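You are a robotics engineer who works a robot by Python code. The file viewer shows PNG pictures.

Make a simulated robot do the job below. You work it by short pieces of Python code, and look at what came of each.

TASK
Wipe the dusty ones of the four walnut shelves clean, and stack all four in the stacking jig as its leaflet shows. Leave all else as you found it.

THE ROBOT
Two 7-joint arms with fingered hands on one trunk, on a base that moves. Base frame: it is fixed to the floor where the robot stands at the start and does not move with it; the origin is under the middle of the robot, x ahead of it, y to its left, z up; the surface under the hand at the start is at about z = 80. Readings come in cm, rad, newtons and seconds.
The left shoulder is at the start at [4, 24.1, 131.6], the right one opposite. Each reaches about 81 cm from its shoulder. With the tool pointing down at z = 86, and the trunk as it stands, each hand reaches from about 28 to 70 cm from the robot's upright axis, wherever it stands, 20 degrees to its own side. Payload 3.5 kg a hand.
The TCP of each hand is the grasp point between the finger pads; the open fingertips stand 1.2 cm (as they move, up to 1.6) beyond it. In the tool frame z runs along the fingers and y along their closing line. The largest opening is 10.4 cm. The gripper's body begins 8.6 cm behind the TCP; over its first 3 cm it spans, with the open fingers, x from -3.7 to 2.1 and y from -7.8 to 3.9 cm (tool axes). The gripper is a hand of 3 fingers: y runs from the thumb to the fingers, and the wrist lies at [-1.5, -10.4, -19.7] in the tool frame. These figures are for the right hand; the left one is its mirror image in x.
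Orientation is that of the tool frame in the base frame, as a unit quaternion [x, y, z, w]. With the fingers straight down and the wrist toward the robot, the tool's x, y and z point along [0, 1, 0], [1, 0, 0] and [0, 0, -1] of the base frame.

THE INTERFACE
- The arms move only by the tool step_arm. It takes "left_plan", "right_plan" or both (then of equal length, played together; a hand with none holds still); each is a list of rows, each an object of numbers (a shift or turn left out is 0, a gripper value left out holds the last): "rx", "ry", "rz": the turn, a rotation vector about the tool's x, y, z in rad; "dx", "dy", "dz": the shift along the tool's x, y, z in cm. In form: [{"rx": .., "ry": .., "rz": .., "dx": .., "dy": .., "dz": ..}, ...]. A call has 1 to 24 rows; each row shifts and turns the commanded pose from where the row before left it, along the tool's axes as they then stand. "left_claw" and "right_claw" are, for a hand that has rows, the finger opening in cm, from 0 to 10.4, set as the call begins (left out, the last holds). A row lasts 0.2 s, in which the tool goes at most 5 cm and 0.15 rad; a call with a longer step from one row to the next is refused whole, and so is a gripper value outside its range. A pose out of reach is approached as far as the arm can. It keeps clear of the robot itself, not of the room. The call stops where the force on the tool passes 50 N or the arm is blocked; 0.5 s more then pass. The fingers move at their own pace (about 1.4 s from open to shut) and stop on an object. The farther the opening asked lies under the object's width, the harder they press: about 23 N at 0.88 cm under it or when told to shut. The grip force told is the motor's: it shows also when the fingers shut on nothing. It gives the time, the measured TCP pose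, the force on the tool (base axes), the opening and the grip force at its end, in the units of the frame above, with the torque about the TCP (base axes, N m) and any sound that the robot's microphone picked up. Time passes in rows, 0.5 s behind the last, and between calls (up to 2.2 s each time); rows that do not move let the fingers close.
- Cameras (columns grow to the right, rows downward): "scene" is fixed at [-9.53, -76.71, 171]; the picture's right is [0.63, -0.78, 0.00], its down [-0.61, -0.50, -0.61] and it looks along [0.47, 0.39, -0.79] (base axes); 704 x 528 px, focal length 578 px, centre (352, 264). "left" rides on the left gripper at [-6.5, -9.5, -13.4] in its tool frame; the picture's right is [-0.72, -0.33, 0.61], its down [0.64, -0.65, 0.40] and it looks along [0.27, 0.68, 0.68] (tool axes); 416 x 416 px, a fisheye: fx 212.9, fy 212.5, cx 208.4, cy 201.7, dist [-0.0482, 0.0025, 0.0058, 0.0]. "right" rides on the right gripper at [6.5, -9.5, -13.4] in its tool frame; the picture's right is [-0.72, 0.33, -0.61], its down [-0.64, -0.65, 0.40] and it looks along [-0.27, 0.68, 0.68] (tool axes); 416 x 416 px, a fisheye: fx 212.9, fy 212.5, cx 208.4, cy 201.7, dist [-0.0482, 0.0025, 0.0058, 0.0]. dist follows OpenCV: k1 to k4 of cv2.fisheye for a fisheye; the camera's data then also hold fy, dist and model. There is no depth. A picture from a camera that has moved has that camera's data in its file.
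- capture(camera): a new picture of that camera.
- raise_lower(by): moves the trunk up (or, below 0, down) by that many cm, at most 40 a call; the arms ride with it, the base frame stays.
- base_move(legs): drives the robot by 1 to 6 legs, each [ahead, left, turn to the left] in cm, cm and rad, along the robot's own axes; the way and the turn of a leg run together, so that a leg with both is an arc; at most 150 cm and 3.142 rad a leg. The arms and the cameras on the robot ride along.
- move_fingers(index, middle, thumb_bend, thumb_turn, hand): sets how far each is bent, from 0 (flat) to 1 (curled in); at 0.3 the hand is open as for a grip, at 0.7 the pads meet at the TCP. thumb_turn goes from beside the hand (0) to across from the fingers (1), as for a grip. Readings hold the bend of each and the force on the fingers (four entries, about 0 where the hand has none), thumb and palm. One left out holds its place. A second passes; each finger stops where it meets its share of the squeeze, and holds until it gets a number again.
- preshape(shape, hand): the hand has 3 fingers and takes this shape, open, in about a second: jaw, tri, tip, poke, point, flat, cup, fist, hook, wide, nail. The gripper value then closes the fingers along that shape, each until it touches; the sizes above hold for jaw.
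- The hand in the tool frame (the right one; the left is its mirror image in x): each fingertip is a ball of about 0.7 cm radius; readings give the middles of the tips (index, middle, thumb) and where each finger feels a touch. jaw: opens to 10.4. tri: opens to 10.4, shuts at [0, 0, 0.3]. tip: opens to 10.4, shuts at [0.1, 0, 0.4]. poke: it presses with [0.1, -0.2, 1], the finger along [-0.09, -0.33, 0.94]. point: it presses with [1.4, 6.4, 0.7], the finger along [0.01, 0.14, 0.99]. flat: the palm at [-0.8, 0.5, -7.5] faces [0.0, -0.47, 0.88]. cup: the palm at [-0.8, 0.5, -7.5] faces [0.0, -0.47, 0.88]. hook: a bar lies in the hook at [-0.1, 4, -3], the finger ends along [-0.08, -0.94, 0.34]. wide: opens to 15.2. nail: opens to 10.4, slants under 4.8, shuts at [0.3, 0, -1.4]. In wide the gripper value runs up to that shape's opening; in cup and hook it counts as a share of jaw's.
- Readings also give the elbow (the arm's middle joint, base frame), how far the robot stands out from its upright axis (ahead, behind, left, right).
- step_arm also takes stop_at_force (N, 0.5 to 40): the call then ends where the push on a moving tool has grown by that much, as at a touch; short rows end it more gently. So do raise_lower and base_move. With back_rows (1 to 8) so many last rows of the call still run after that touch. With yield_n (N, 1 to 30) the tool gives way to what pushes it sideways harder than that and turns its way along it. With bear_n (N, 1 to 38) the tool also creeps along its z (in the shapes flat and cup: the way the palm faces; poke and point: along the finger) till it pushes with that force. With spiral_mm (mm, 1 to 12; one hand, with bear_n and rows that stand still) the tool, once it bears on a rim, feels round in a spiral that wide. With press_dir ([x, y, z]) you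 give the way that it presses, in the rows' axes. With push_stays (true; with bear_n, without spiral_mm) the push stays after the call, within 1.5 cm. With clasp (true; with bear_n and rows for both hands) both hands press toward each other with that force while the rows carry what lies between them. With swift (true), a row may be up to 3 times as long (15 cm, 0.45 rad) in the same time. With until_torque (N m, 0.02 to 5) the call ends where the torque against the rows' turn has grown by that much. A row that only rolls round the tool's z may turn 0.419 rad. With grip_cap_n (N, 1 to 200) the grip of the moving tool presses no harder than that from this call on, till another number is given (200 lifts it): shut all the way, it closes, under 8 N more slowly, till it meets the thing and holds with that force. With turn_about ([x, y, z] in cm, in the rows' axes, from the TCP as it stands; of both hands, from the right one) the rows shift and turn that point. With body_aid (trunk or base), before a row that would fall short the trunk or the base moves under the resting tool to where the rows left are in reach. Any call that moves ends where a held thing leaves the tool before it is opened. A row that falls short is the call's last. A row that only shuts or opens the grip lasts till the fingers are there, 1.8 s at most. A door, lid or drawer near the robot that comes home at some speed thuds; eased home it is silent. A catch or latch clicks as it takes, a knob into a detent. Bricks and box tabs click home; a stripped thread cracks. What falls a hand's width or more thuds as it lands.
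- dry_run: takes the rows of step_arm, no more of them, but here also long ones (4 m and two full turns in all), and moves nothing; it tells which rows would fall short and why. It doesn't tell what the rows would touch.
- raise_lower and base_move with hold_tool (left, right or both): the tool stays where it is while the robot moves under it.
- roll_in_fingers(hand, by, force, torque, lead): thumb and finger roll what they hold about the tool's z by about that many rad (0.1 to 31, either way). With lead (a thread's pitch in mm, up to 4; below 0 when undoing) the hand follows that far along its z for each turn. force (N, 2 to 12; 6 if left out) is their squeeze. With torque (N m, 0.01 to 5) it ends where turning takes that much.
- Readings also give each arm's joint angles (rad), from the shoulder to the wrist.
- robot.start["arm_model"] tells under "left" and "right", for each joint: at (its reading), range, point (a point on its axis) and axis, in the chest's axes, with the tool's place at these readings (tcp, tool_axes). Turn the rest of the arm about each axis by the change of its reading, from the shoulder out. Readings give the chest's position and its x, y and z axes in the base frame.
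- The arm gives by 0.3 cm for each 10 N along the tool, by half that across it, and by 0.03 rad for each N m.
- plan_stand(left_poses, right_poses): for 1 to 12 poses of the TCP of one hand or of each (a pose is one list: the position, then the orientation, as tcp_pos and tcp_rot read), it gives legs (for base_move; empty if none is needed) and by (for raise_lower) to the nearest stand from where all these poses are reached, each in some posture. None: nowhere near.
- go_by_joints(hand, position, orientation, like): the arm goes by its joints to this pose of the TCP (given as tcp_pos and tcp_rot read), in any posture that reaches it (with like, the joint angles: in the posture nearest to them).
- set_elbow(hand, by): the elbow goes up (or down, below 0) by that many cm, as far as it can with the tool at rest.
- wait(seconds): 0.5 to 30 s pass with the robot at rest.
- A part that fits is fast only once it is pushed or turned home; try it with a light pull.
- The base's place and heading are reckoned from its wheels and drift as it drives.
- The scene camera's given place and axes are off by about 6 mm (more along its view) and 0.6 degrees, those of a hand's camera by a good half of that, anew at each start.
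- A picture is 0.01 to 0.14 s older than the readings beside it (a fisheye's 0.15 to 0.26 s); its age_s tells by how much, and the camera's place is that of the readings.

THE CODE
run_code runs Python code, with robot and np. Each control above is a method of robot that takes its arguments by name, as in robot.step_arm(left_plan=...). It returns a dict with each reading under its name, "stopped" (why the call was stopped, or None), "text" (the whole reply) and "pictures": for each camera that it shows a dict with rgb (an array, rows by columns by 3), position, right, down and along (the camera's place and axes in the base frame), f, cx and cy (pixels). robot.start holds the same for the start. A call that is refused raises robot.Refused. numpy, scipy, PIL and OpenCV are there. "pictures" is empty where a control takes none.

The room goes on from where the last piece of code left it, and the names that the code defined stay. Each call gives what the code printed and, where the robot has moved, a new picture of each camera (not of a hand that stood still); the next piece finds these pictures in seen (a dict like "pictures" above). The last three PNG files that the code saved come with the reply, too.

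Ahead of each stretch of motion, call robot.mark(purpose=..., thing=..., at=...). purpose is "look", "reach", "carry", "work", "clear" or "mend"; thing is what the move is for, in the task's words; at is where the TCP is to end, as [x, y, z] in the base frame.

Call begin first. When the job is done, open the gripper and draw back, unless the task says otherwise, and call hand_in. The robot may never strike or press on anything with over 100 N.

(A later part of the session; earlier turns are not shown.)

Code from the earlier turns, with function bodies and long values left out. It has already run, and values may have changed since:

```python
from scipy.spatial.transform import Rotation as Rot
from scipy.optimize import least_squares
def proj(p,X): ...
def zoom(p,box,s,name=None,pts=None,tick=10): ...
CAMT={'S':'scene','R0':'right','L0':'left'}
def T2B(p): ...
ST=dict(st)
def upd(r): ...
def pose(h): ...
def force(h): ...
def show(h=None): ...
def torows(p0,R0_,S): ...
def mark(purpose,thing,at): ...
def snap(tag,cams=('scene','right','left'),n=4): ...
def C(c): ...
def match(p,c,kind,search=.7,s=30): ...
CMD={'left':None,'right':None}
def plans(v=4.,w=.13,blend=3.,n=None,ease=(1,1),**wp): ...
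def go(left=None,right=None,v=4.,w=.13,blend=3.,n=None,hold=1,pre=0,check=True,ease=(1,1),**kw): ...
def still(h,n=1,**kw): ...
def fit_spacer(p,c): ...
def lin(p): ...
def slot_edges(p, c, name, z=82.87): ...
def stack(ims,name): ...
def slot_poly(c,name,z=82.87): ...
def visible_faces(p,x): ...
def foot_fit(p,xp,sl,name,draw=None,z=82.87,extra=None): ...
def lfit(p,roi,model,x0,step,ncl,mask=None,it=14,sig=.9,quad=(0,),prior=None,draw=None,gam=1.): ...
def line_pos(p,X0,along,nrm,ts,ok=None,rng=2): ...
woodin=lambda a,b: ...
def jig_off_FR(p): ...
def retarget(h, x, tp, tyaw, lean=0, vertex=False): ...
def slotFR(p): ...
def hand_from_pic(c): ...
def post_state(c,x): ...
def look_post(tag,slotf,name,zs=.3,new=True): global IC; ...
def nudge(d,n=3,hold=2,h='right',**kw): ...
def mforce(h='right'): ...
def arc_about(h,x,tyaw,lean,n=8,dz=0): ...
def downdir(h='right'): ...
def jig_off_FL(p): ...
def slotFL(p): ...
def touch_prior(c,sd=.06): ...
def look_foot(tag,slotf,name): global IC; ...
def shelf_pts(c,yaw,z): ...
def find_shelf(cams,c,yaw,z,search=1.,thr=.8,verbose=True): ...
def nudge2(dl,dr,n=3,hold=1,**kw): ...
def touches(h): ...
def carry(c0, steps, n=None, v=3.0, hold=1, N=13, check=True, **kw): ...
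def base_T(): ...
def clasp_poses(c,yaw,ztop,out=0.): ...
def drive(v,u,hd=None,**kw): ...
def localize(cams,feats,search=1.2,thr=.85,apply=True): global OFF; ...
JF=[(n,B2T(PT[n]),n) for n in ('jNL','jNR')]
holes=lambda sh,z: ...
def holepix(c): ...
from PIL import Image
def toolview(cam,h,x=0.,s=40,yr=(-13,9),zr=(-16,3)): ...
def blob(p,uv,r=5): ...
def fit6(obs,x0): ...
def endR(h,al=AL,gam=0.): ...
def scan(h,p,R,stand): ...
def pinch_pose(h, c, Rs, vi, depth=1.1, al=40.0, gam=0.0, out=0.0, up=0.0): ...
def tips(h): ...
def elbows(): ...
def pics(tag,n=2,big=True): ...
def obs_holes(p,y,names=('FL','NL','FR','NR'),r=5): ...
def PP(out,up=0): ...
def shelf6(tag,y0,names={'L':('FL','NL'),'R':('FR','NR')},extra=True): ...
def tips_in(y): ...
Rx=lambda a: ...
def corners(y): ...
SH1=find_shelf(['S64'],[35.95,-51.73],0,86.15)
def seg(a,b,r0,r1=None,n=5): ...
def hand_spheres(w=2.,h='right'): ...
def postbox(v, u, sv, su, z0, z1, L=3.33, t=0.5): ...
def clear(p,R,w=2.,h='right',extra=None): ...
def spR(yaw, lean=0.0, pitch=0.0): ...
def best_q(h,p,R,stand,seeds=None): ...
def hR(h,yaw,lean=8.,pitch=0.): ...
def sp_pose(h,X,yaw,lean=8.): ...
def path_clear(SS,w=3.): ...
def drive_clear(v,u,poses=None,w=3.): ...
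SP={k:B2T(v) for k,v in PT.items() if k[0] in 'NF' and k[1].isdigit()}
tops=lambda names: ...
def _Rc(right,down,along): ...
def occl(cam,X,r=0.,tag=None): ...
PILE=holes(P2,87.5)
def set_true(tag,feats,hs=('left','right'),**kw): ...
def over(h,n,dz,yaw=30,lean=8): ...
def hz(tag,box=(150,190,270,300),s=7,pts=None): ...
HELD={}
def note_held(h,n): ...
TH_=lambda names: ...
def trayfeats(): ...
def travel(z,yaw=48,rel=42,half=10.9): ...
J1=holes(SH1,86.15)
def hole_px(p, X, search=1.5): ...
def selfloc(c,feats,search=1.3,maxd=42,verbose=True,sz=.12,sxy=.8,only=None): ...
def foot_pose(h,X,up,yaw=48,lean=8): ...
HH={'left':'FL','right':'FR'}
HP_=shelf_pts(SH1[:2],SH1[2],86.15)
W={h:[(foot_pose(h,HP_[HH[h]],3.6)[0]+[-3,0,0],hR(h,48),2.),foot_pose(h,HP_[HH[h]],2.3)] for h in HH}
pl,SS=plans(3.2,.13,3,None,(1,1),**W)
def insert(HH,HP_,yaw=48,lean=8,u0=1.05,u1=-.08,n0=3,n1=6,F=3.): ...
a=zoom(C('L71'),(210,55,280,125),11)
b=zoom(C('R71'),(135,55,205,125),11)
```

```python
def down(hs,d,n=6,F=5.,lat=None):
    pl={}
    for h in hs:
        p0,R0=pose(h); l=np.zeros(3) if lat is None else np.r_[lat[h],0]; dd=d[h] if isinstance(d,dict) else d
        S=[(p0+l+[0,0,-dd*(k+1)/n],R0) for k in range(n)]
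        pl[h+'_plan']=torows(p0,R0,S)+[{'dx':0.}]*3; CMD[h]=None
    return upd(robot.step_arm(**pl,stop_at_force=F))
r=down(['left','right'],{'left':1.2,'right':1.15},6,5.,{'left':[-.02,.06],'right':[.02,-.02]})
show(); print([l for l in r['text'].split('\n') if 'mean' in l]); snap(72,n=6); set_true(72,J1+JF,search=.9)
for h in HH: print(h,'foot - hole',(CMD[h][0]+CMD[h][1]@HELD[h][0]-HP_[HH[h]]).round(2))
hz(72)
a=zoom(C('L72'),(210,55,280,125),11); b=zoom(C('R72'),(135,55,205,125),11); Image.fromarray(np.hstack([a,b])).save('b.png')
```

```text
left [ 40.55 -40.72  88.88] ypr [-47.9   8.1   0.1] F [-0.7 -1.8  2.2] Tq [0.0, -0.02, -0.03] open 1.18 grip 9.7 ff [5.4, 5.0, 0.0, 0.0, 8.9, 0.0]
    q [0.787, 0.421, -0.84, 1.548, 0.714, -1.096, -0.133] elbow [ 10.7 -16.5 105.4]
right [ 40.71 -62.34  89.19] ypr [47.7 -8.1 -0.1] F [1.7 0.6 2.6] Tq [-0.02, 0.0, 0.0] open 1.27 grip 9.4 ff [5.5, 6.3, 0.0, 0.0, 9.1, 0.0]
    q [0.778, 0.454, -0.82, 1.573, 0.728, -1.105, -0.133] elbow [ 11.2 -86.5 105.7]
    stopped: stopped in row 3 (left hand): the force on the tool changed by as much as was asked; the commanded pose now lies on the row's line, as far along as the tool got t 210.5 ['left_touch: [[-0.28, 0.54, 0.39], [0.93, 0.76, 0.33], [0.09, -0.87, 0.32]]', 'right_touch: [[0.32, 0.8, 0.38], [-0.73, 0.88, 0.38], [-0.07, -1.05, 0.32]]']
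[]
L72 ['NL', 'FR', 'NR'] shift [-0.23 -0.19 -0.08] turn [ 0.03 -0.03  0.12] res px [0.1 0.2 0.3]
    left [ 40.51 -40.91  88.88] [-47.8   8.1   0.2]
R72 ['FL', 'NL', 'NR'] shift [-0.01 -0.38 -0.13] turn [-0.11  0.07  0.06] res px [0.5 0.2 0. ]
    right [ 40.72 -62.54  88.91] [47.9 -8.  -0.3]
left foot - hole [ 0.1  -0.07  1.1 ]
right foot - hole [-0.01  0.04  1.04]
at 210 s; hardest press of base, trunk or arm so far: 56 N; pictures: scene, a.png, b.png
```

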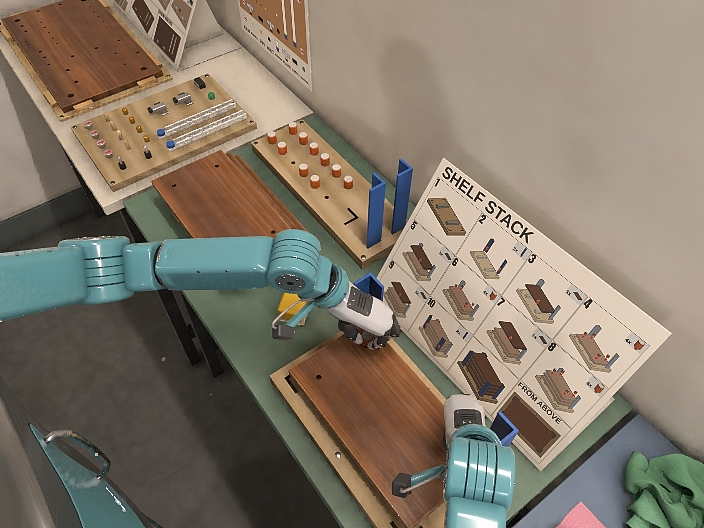

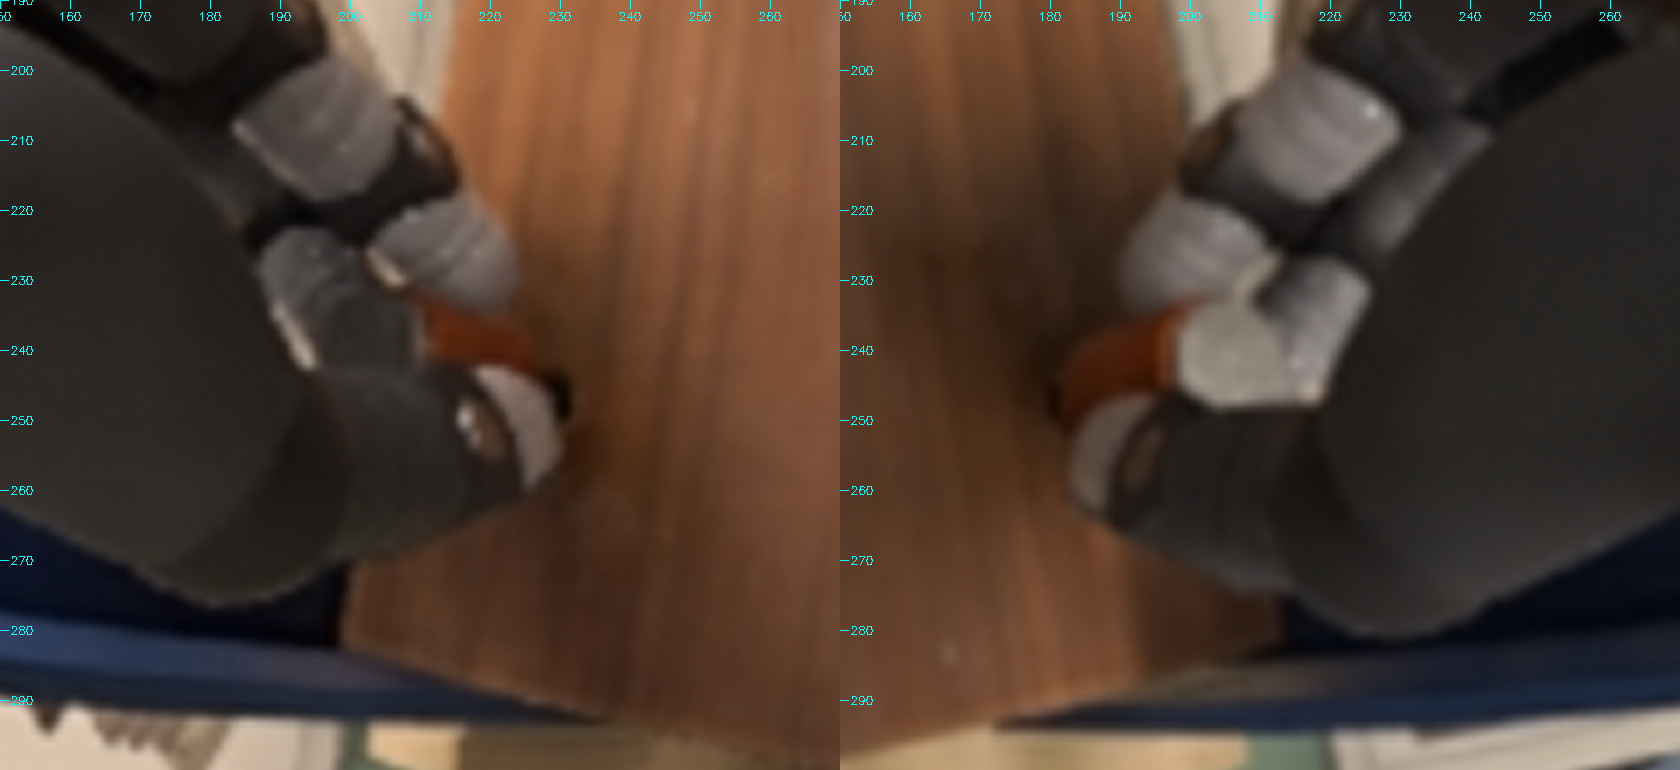

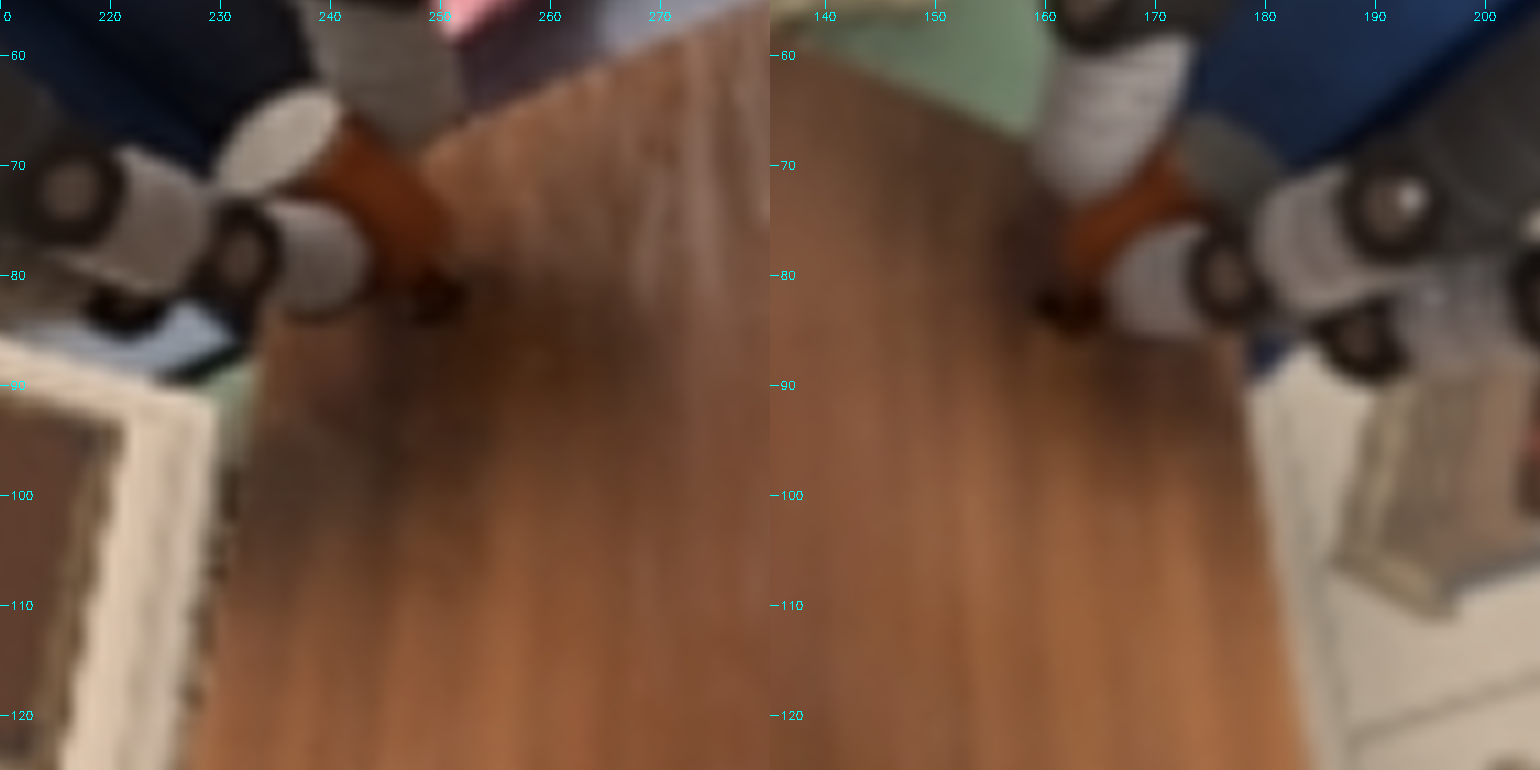

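```python
def vdir(h): return [float(x) for x in (pose(h)[1].T@[0,0,-1.]).round(3)]
def spiral(h,N=3.,mm=3.,n=3):
    p0=pose(h)[0]; t0=ST['clock']; r=still(h,n,bear_n=N,spiral_mm=mm,press_dir=vdir(h))
    print(h,'moved',(pose(h)[0]-p0).round(2),'F',force(h).round(1),'dt',round(ST['clock']-t0,1),'|',r['text'].split('\n')[-3:]); return r
r=spiral('right'); show('right'); snap(73,n=6); set_true(73,J1+JF,search=.9)
for h in HH: print(h,'foot - hole',(CMD[h][0]+CMD[h][1]@HELD[h][0]-HP_[HH[h]]).round(2))
hz(73)
a=zoom(C('L73'),(210,55,280,125),11); b=zoom(C('R73'),(135,55,205,125),11); Image.fromarray(np.hstack([a,b])).save('b.png')
```

```text
right moved [-0.07  0.27 -1.02] F [ 0.2 -0.6  1.2] dt 9.1 | ['hardest press of base, trunk or arm so far: 56 N', 'stops so far: 1', 'stopped in row 3 (right hand): it sank and bears again, or is held from two sides; the commanded pose is now the measured one']
right [ 40.64 -62.07  88.17] ypr [47.7 -8.  -0.1] F [ 0.2 -0.6  1.2] Tq [-0.02, 0.0, -0.02] open 1.19 grip 9.9 ff [5.8, 6.0, 0.0, 0.0, 8.7, 0.0]
    q [0.766, 0.445, -0.824, 1.553, 0.717, -1.084, -0.138] elbow [ 10.7 -86.  105.4]
    stopped: stopped in row 3 (right hand): it sank and bears again, or is held from two sides; the commanded pose is now the measured one t 219.6 ['left_touch: [[-0.32, 0.5, 0.39], [0.87, 0.8, 0.31], [0.06, -0.86, 0.37]]', 'right_touch: [[0.32, 0.84, 0.41], [-0.7, 0.87, 0.37], [-0.03, -1.09, 0.32]]', 'the right tool went since the first touch: [0.02, 0.19, -0.94]', 'stopped in row 3 (right hand): it sank and bears again, or is held from two sides; the commanded pose is now the measured one']
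L73 ['NL', 'NR'] shift [-0.28 -0.17 -0.1 ] turn [ 0.05 -0.03  0.23] res px [0.  0.1]
    left [ 40.43 -40.91  88.87] [-47.7   8.1   0.1]
R73 ['NL', 'NR'] shift [-0.12 -0.31 -0.18] turn [-0.1  -0.03  0.07] res px [0.1 0. ]
    right [ 40.68 -62.38  88.02] [47.9 -8.1  0. ]
left foot - hole [ 0.02 -0.06  1.1 ]
right foot - hole [-0.04  0.21  0.15]
at 220 s; hardest press of base, trunk or arm so far: 56 N; pictures: scene, right, a.png, b.png
```

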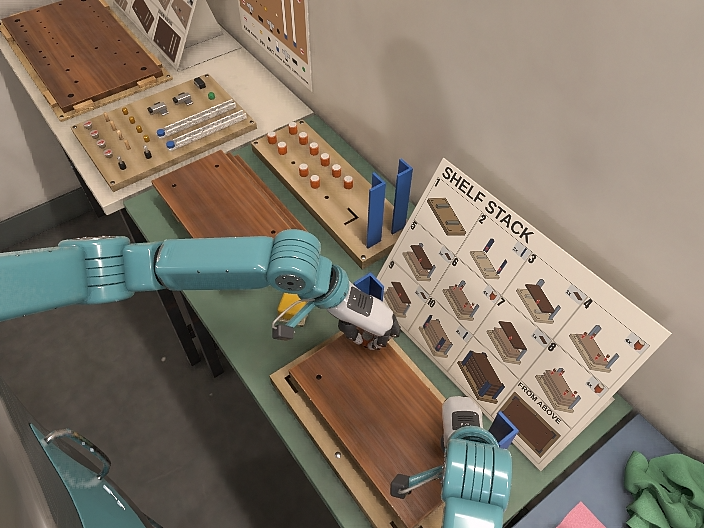

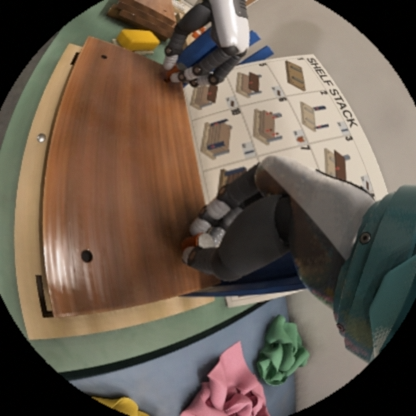

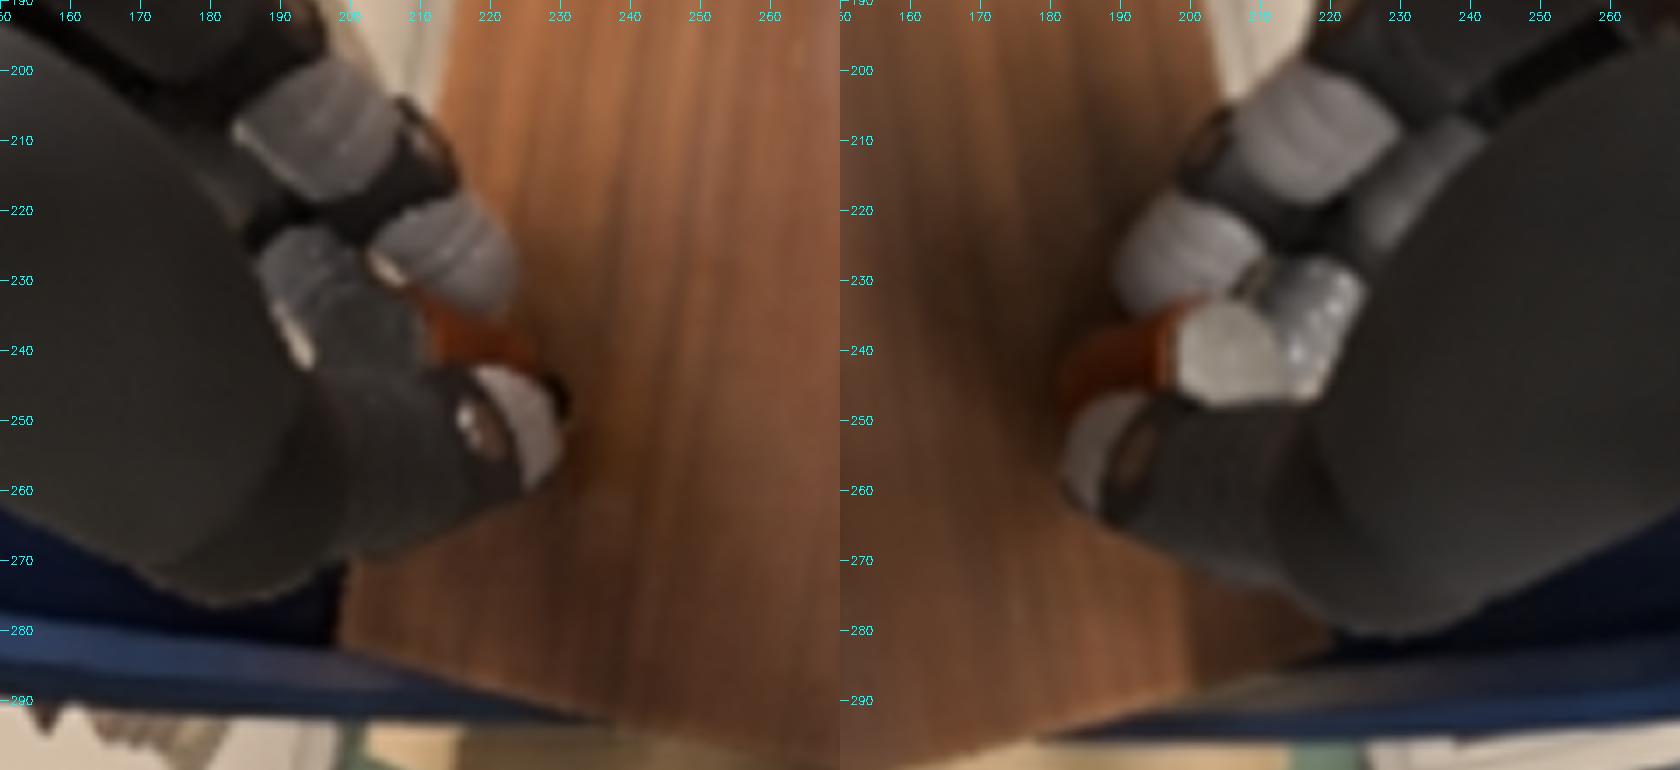

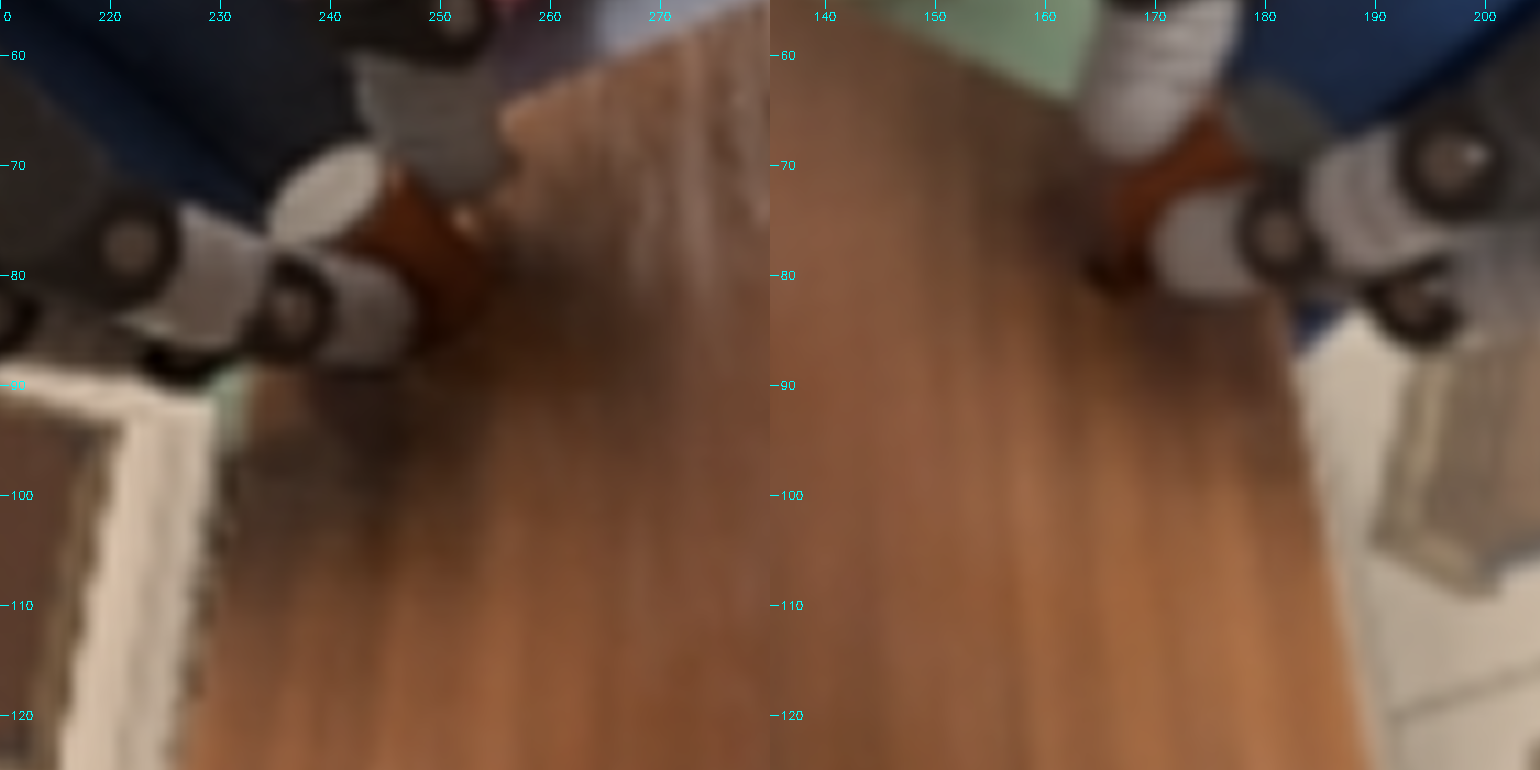

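```python
r=spiral('left'); snap(74,n=6); set_true(74,J1+JF,search=.9)
for h in HH: print(h,'foot - hole',(CMD[h][0]+CMD[h][1]@HELD[h][0]-HP_[HH[h]]).round(2))
hz(74)
a=zoom(C('L74'),(210,55,280,125),11); b=zoom(C('R74'),(135,55,205,125),11); Image.fromarray(np.hstack([a,b])).save('b.png')
```

```text
left moved [-0.2  -0.13 -1.02] F [0.8 0.5 0.5] dt 6.9 | ['hardest press of base, trunk or arm so far: 56 N', 'stops so far: 1', 'stopped in row 3 (left hand): it sank and bears again, or is held from two sides; the commanded pose is now the measured one']
L74 ['NL', 'NR'] shift [-0.08 -0.15 -0.1 ] turn [ 0.04 -0.02  0.28] res px [0.  0.1]
    left [ 40.2  -41.04  87.9 ] [-47.8   7.9  -0.4]
R74 ['NL', 'NR'] shift [-0.11 -0.32 -0.18] turn [-0.1  -0.03  0.07] res px [0.1 0. ]
    right [ 40.68 -62.38  88.01] [47.9 -8.1  0. ]
left foot - hole [-0.23 -0.19  0.12]
right foot - hole [-0.04  0.21  0.14]
at 226 s; hardest press of base, trunk or arm so far: 56 N; pictures: scene, left, a.png, b.png
```

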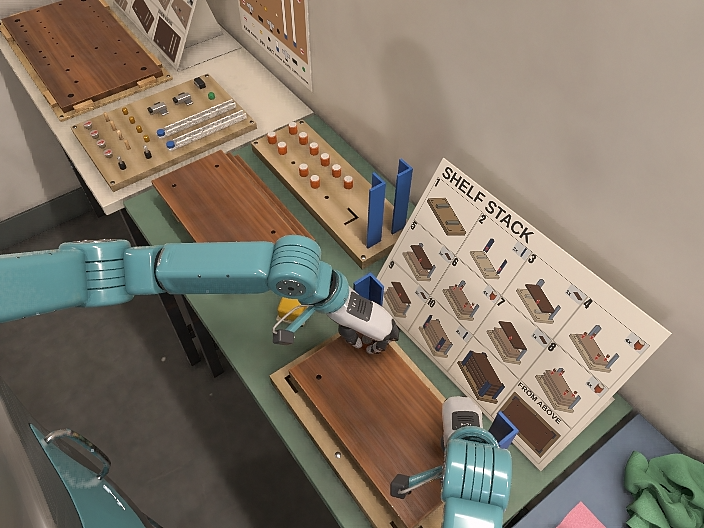

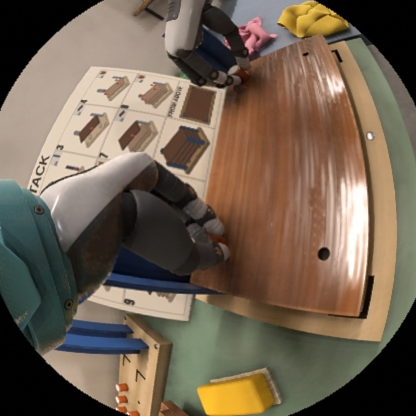

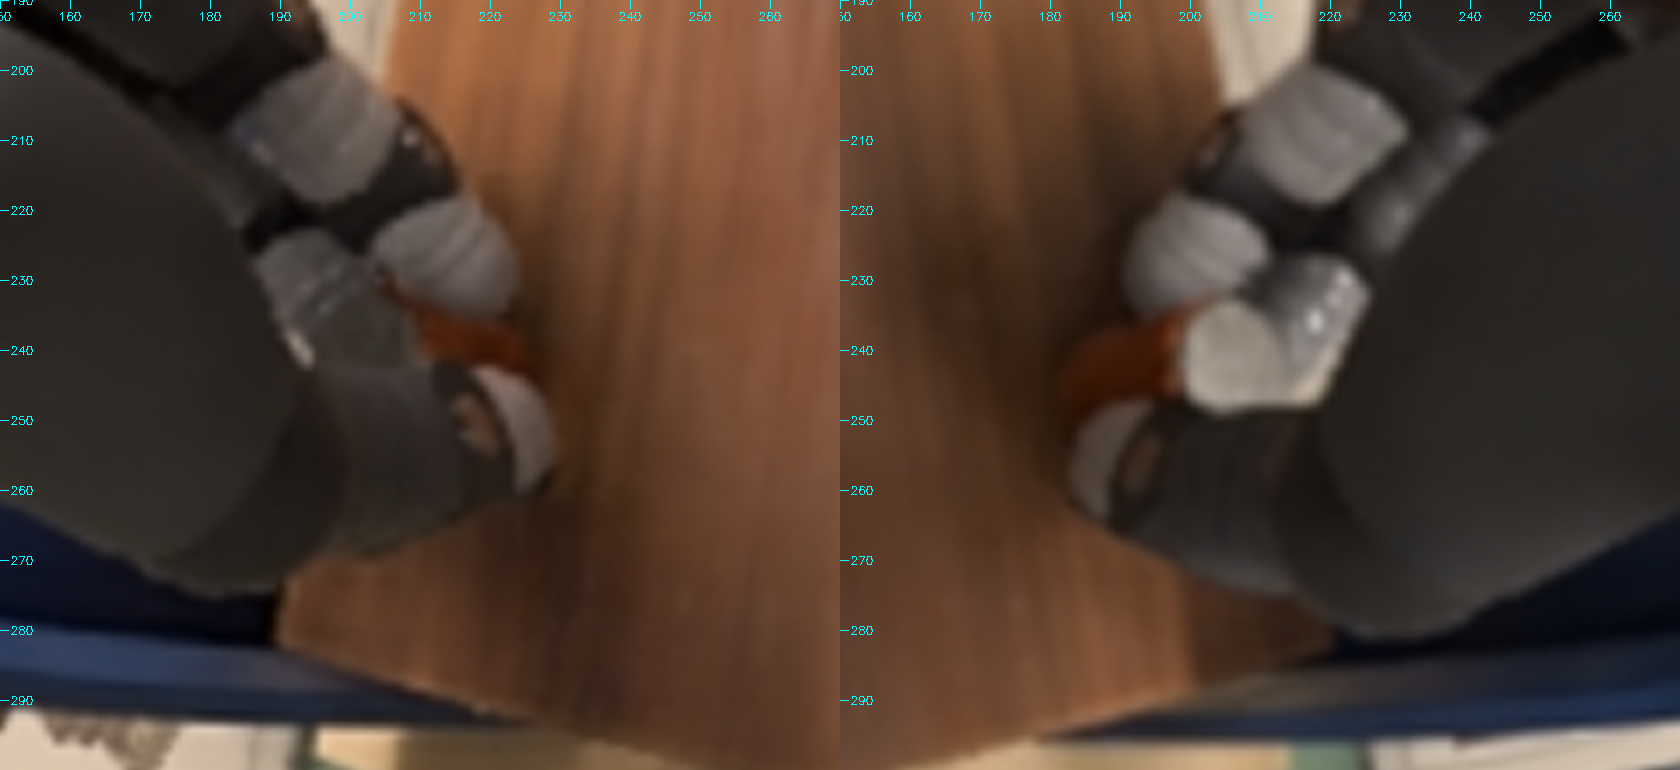

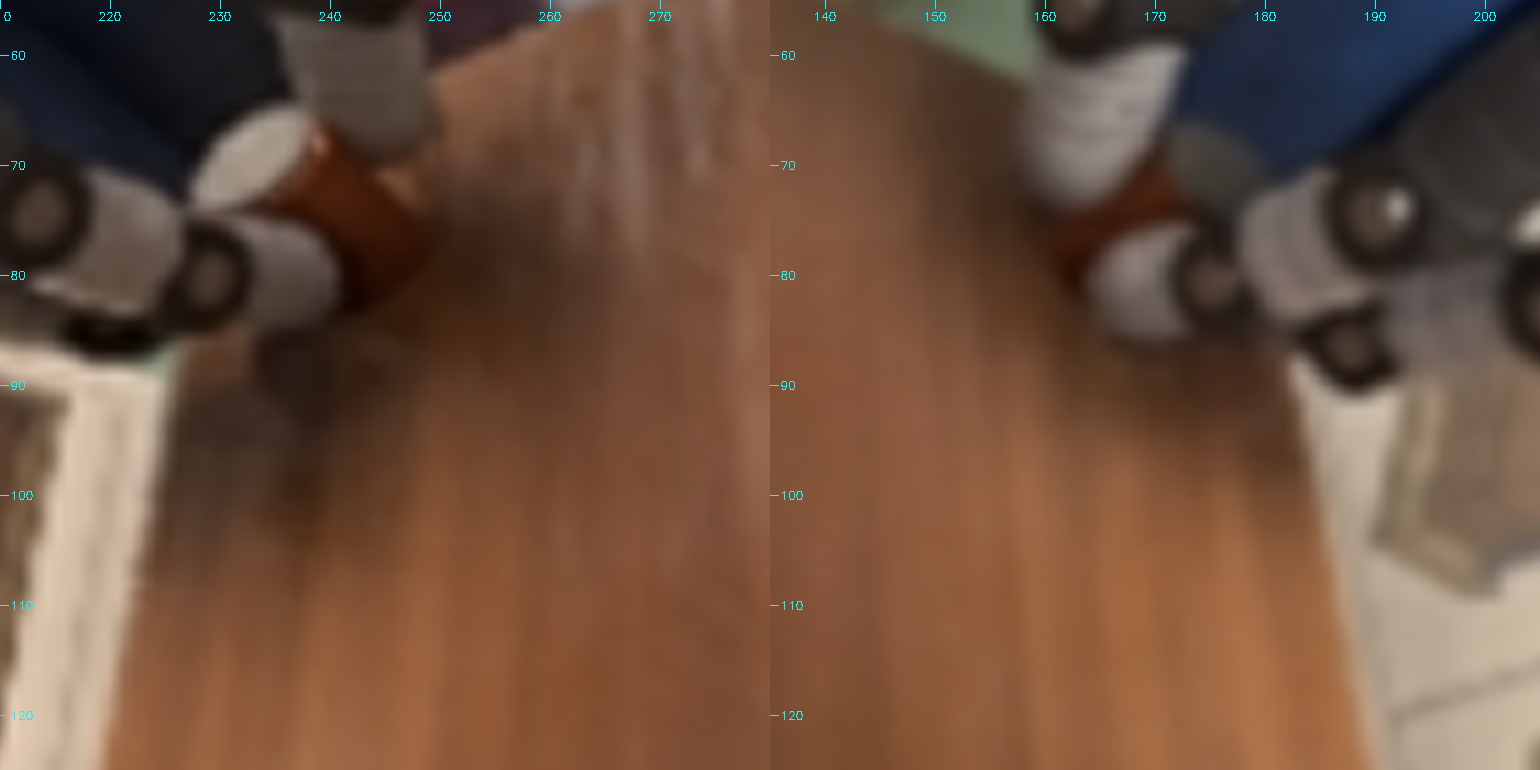

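```python
p0={h:pose(h)[0] for h in HH}
r=still('both',3,bear_n=5); print({h:((pose(h)[0]-p0[h]).round(2),force(h).round(1)) for h in HH})
TP=travel(92.5,30,42,10.)
mark('clear','spacers',TP['right'][0])
W={h:[(pose(h)[0]+[0,0,3.4],pose(h)[1],1.),(pose(h)[0]+[-5,0,4.4],pose(h)[1],2.),TP[h]] for h in HH}
pl,SS=plans(4,.13,3,None,(1,1),**W); path_clear(SS,3.2)
r=go(**W,v=4,pre=2,hold=1,left_claw=3.2,right_claw=3.2); show(); elbows(); pics(75,6)
cs=C('S75')
for n in ('FL','FR'):
    print(n,HP_[n].round(2),[ (c,fit_spacer(C(c),HP_[n]+[0,0,2.12])[0].round(2)) for c in ('S75',)])
print(find_shelf(['S75'],SH1[:2],SH1[2],86.15))
```

```text
{'left': (array([-0.05, -0.03,  0.07]), array([-2. ,  0.2,  5.7])), 'right': (array([ 0.02, -0.06, -0.07]), array([-0.1, -0.2,  4.4]))}
left min clearance (2.08, 'FL') row 0 [ 40.3 -40.9  89.3]
right min clearance (2.31, 'FR') row 0 [ 40.6 -62.1  89.5]
hand-hand 10.85
left [ 28.33 -41.51  92.3 ] ypr [-29.9   8.    0.1] F [ 0.  -0.2 -0.8] Tq [-0.03, 0.01, 0.01] open 3.22 grip 0.1 ff [0.1, 0.1, 0.0, 0.0, 0.0, 0.0]
    q [0.552, 0.48, -0.85, 2.155, 0.298, -1.508, 0.449] elbow [  5.1 -15.  101.8]
right [ 28.5  -61.45  92.31] ypr [30.  -8.1 -0.3] F [-0.5 -0.6 -0.2] Tq [0.0, 0.0, 0.0] open 3.34 grip 0.0 ff [0.1, 0.0, 0.0, 0.0, 0.1, 0.0]
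    q [0.539, 0.513, -0.826, 2.178, 0.316, -1.511, 0.449] elbow [  5.6 -87.8 102.6]
    stopped: None t 231.6 []
elbows rel. base [array([ 19.,  36., 102.]), array([ 19., -36., 103.])] ['hardest press of base, trunk or arm so far: 56 N']
FL [ 40.77 -40.62  86.15] [('S75', array([ 40.82, -40.64,  88.27]))]
FR [ 40.99 -62.62  86.15] [('S75', array([ 40.94, -62.63,  88.27]))]
   S75 FL [ 40.01 -39.83] 0.52
   S75 NL [ 31.75 -41.41] 0.55
   S75 FR [ 40.22 -62.68] 0.51
   S75 NR [ 31.43 -62.72] 0.86
None
at 232 s; hardest press of base, trunk or arm so far: 56 N; pictures: scene, right, left, s.png, h.png
```

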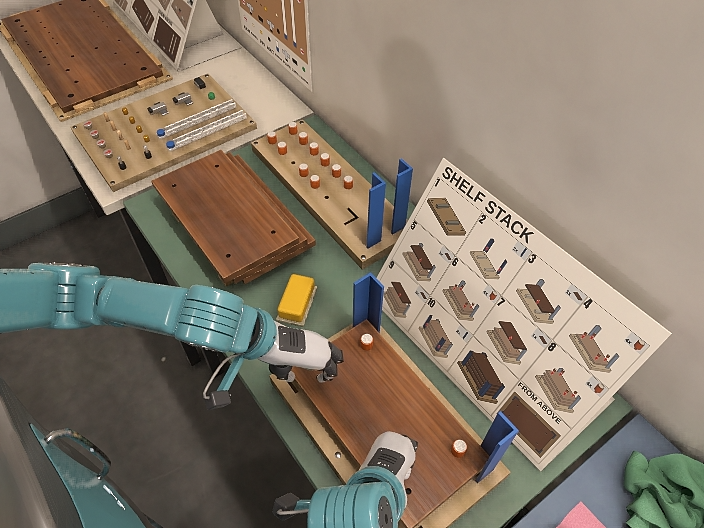

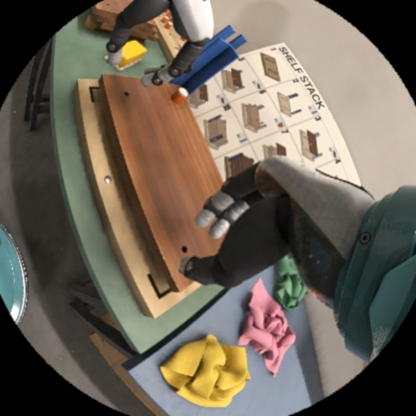

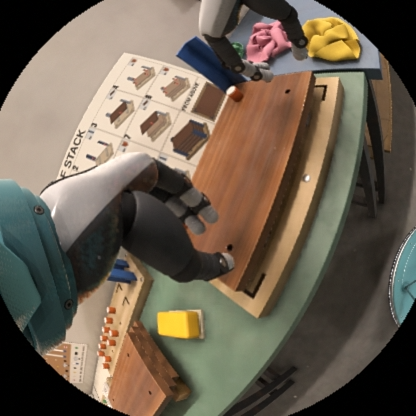

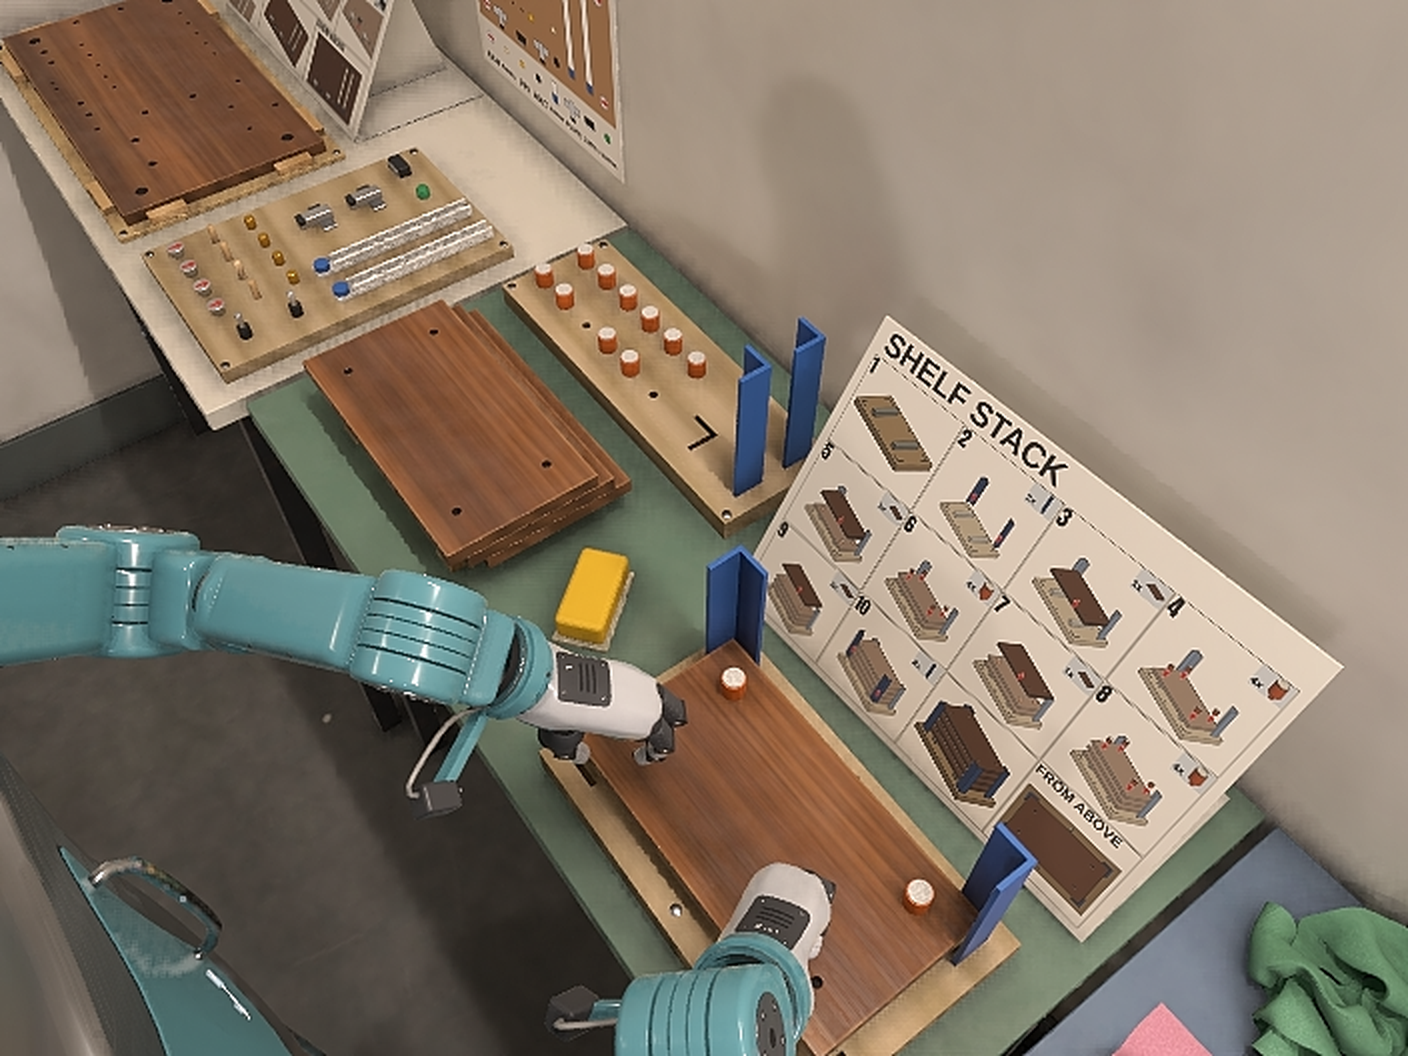

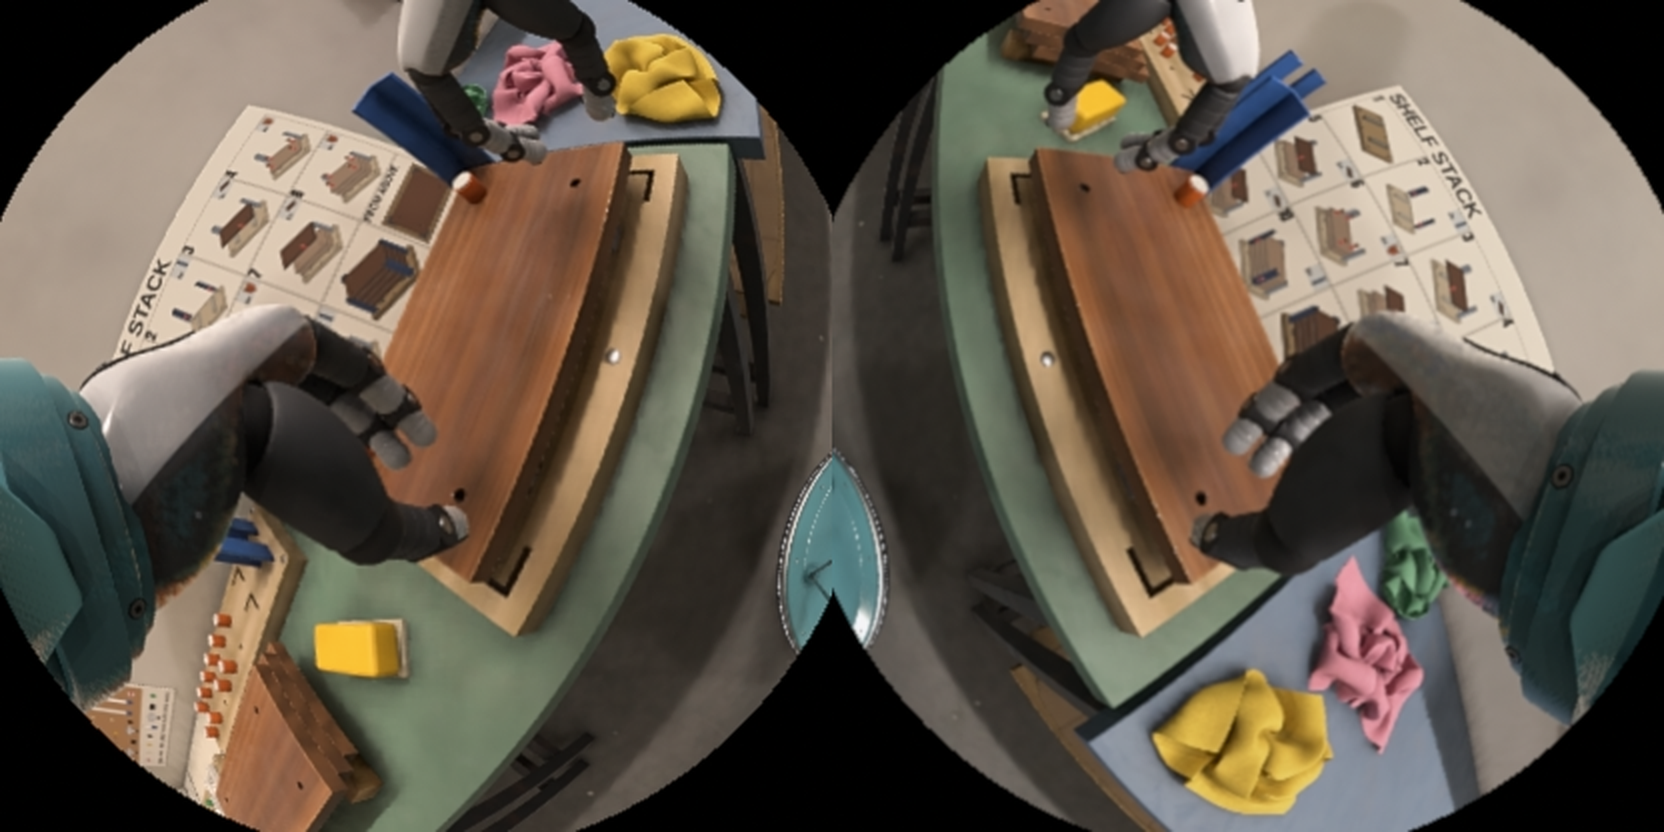

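```python
JN=lambda sh,z:[f for f in holes(sh,z) if f[0] in ('NL','NR')]
localize(['L75','R75'],JN(SH1,86.15)+JF,thr=.8)
def fetch_hover(nl,nr,tag,lean,yaw=30,bu=None,bv=-1):
    bu=(SP[nl][1]+SP[nr][1])/2 if bu is None else bu
    drive_clear(bv,bu,None,3.2)
    mark('reach','spacers',over('right',nr,2.8,yaw,lean)[0])
    drive(bv,bu,0); CMD['left']=CMD['right']=None
    W={'left':[over('left',nl,6.4,yaw,lean)+(2.5,),over('left',nl,3.,yaw,lean)],'right':[over('right',nr,6.4,yaw,lean)+(2.5,),over('right',nr,3.,yaw,lean)]}
    for h in W: W[h][0][0][0]-=3
    pl,SS=plans(3.5,.13,3,None,(1,1),**W); path_clear(SS,3.2)
    r=go(**W,v=3.5,hold=2); show(); elbows(); snap(tag,n=4)
    set_true(tag,trayfeats()+PILE,search=1.5)
    for h,n in (('left',nl),('right',nr)): print(h,'off target',(CMD[h][0]-over(h,n,3.,yaw,lean)[0]).round(2))
fetch_hover('N1','N4',76,0,30,bu=2.5)
```

```text
L75 NL [0.31 0.22] 0.94
   L75 NR [0.18 0.09] 0.96
   R75 NL [0.25 0.59] 0.91
   R75 NR [0.18 0.44] 0.97
shift [-0.23 -0.33] turn 0.29 res 0.26
left min clearance (6.73, 'FL') row 5 [ 30.3 -32.5  92.3]
right min clearance (2.46, 'FL') row 13 [ 34.1 -37.3  92.3]
hand-hand 10.77
base (array([-1.4004113 ,  3.40541491]), np.float64(0.19325421952601435)) None t 235.0
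left min clearance (9.91, 'wall') row 6 [56.5 10.6 87.4]
right min clearance (9.93, 'wall') row 6 [56.5 -2.  87.4]
hand-hand 5.14
left [56.47 10.6  87.35] ypr [-30.1   0.1   0.1] F [ 0.2 -0.3 -0.1] Tq [0.0, 0.0, 0.0] open 3.22 grip 0.1 ff [0.0, 0.1, 0.0, 0.0, 0.0, 0.1]
    q [0.805, 0.241, -0.777, 1.333, 0.548, -1.093, 0.145] elbow [ 25.   32.6 104.8]
right [56.42 -2.04 87.2 ] ypr [29.9 -0.3  0. ] F [0.2 1.3 0.8] Tq [-0.04, 0.01, 0.03] open 3.34 grip 0.1 ff [0.0, 0.1, 0.0, 0.0, 0.0, 0.0]
    q [0.806, 0.208, -0.785, 1.321, 0.511, -1.098, 0.178] elbow [ 25.3 -25.  104.8]
    stopped: None t 237.0 []
elbows rel. base [array([ 26.,  29., 105.]), array([ 27., -29., 105.])] ['hardest press of base, trunk or arm so far: 56 N']
L76 ['N3', 'N4', 'hN2'] shift [ 0.29 -0.73  0.08] turn [-0.02 -0.01 -0.1 ] res px [0.2 0.2 0.1]
    left [56.66  9.7  87.54] [-30.3   0.1   0.1]
R76 ['F2', 'N1', 'N3', 'hN2'] shift [ 0.32 -1.07 -0.01] turn [-0.03 -0.   -0.05] res px [0.3 0.2 0.1 0.2]
    right [56.75 -3.12 87.31] [29.8 -0.2  0.1]
left off target [ 0.19 -0.87  0.17]
right off target [ 0.3  -1.14 -0.06]
at 237 s; hardest press of base, trunk or arm so far: 56 N; pictures: scene, right, left
```

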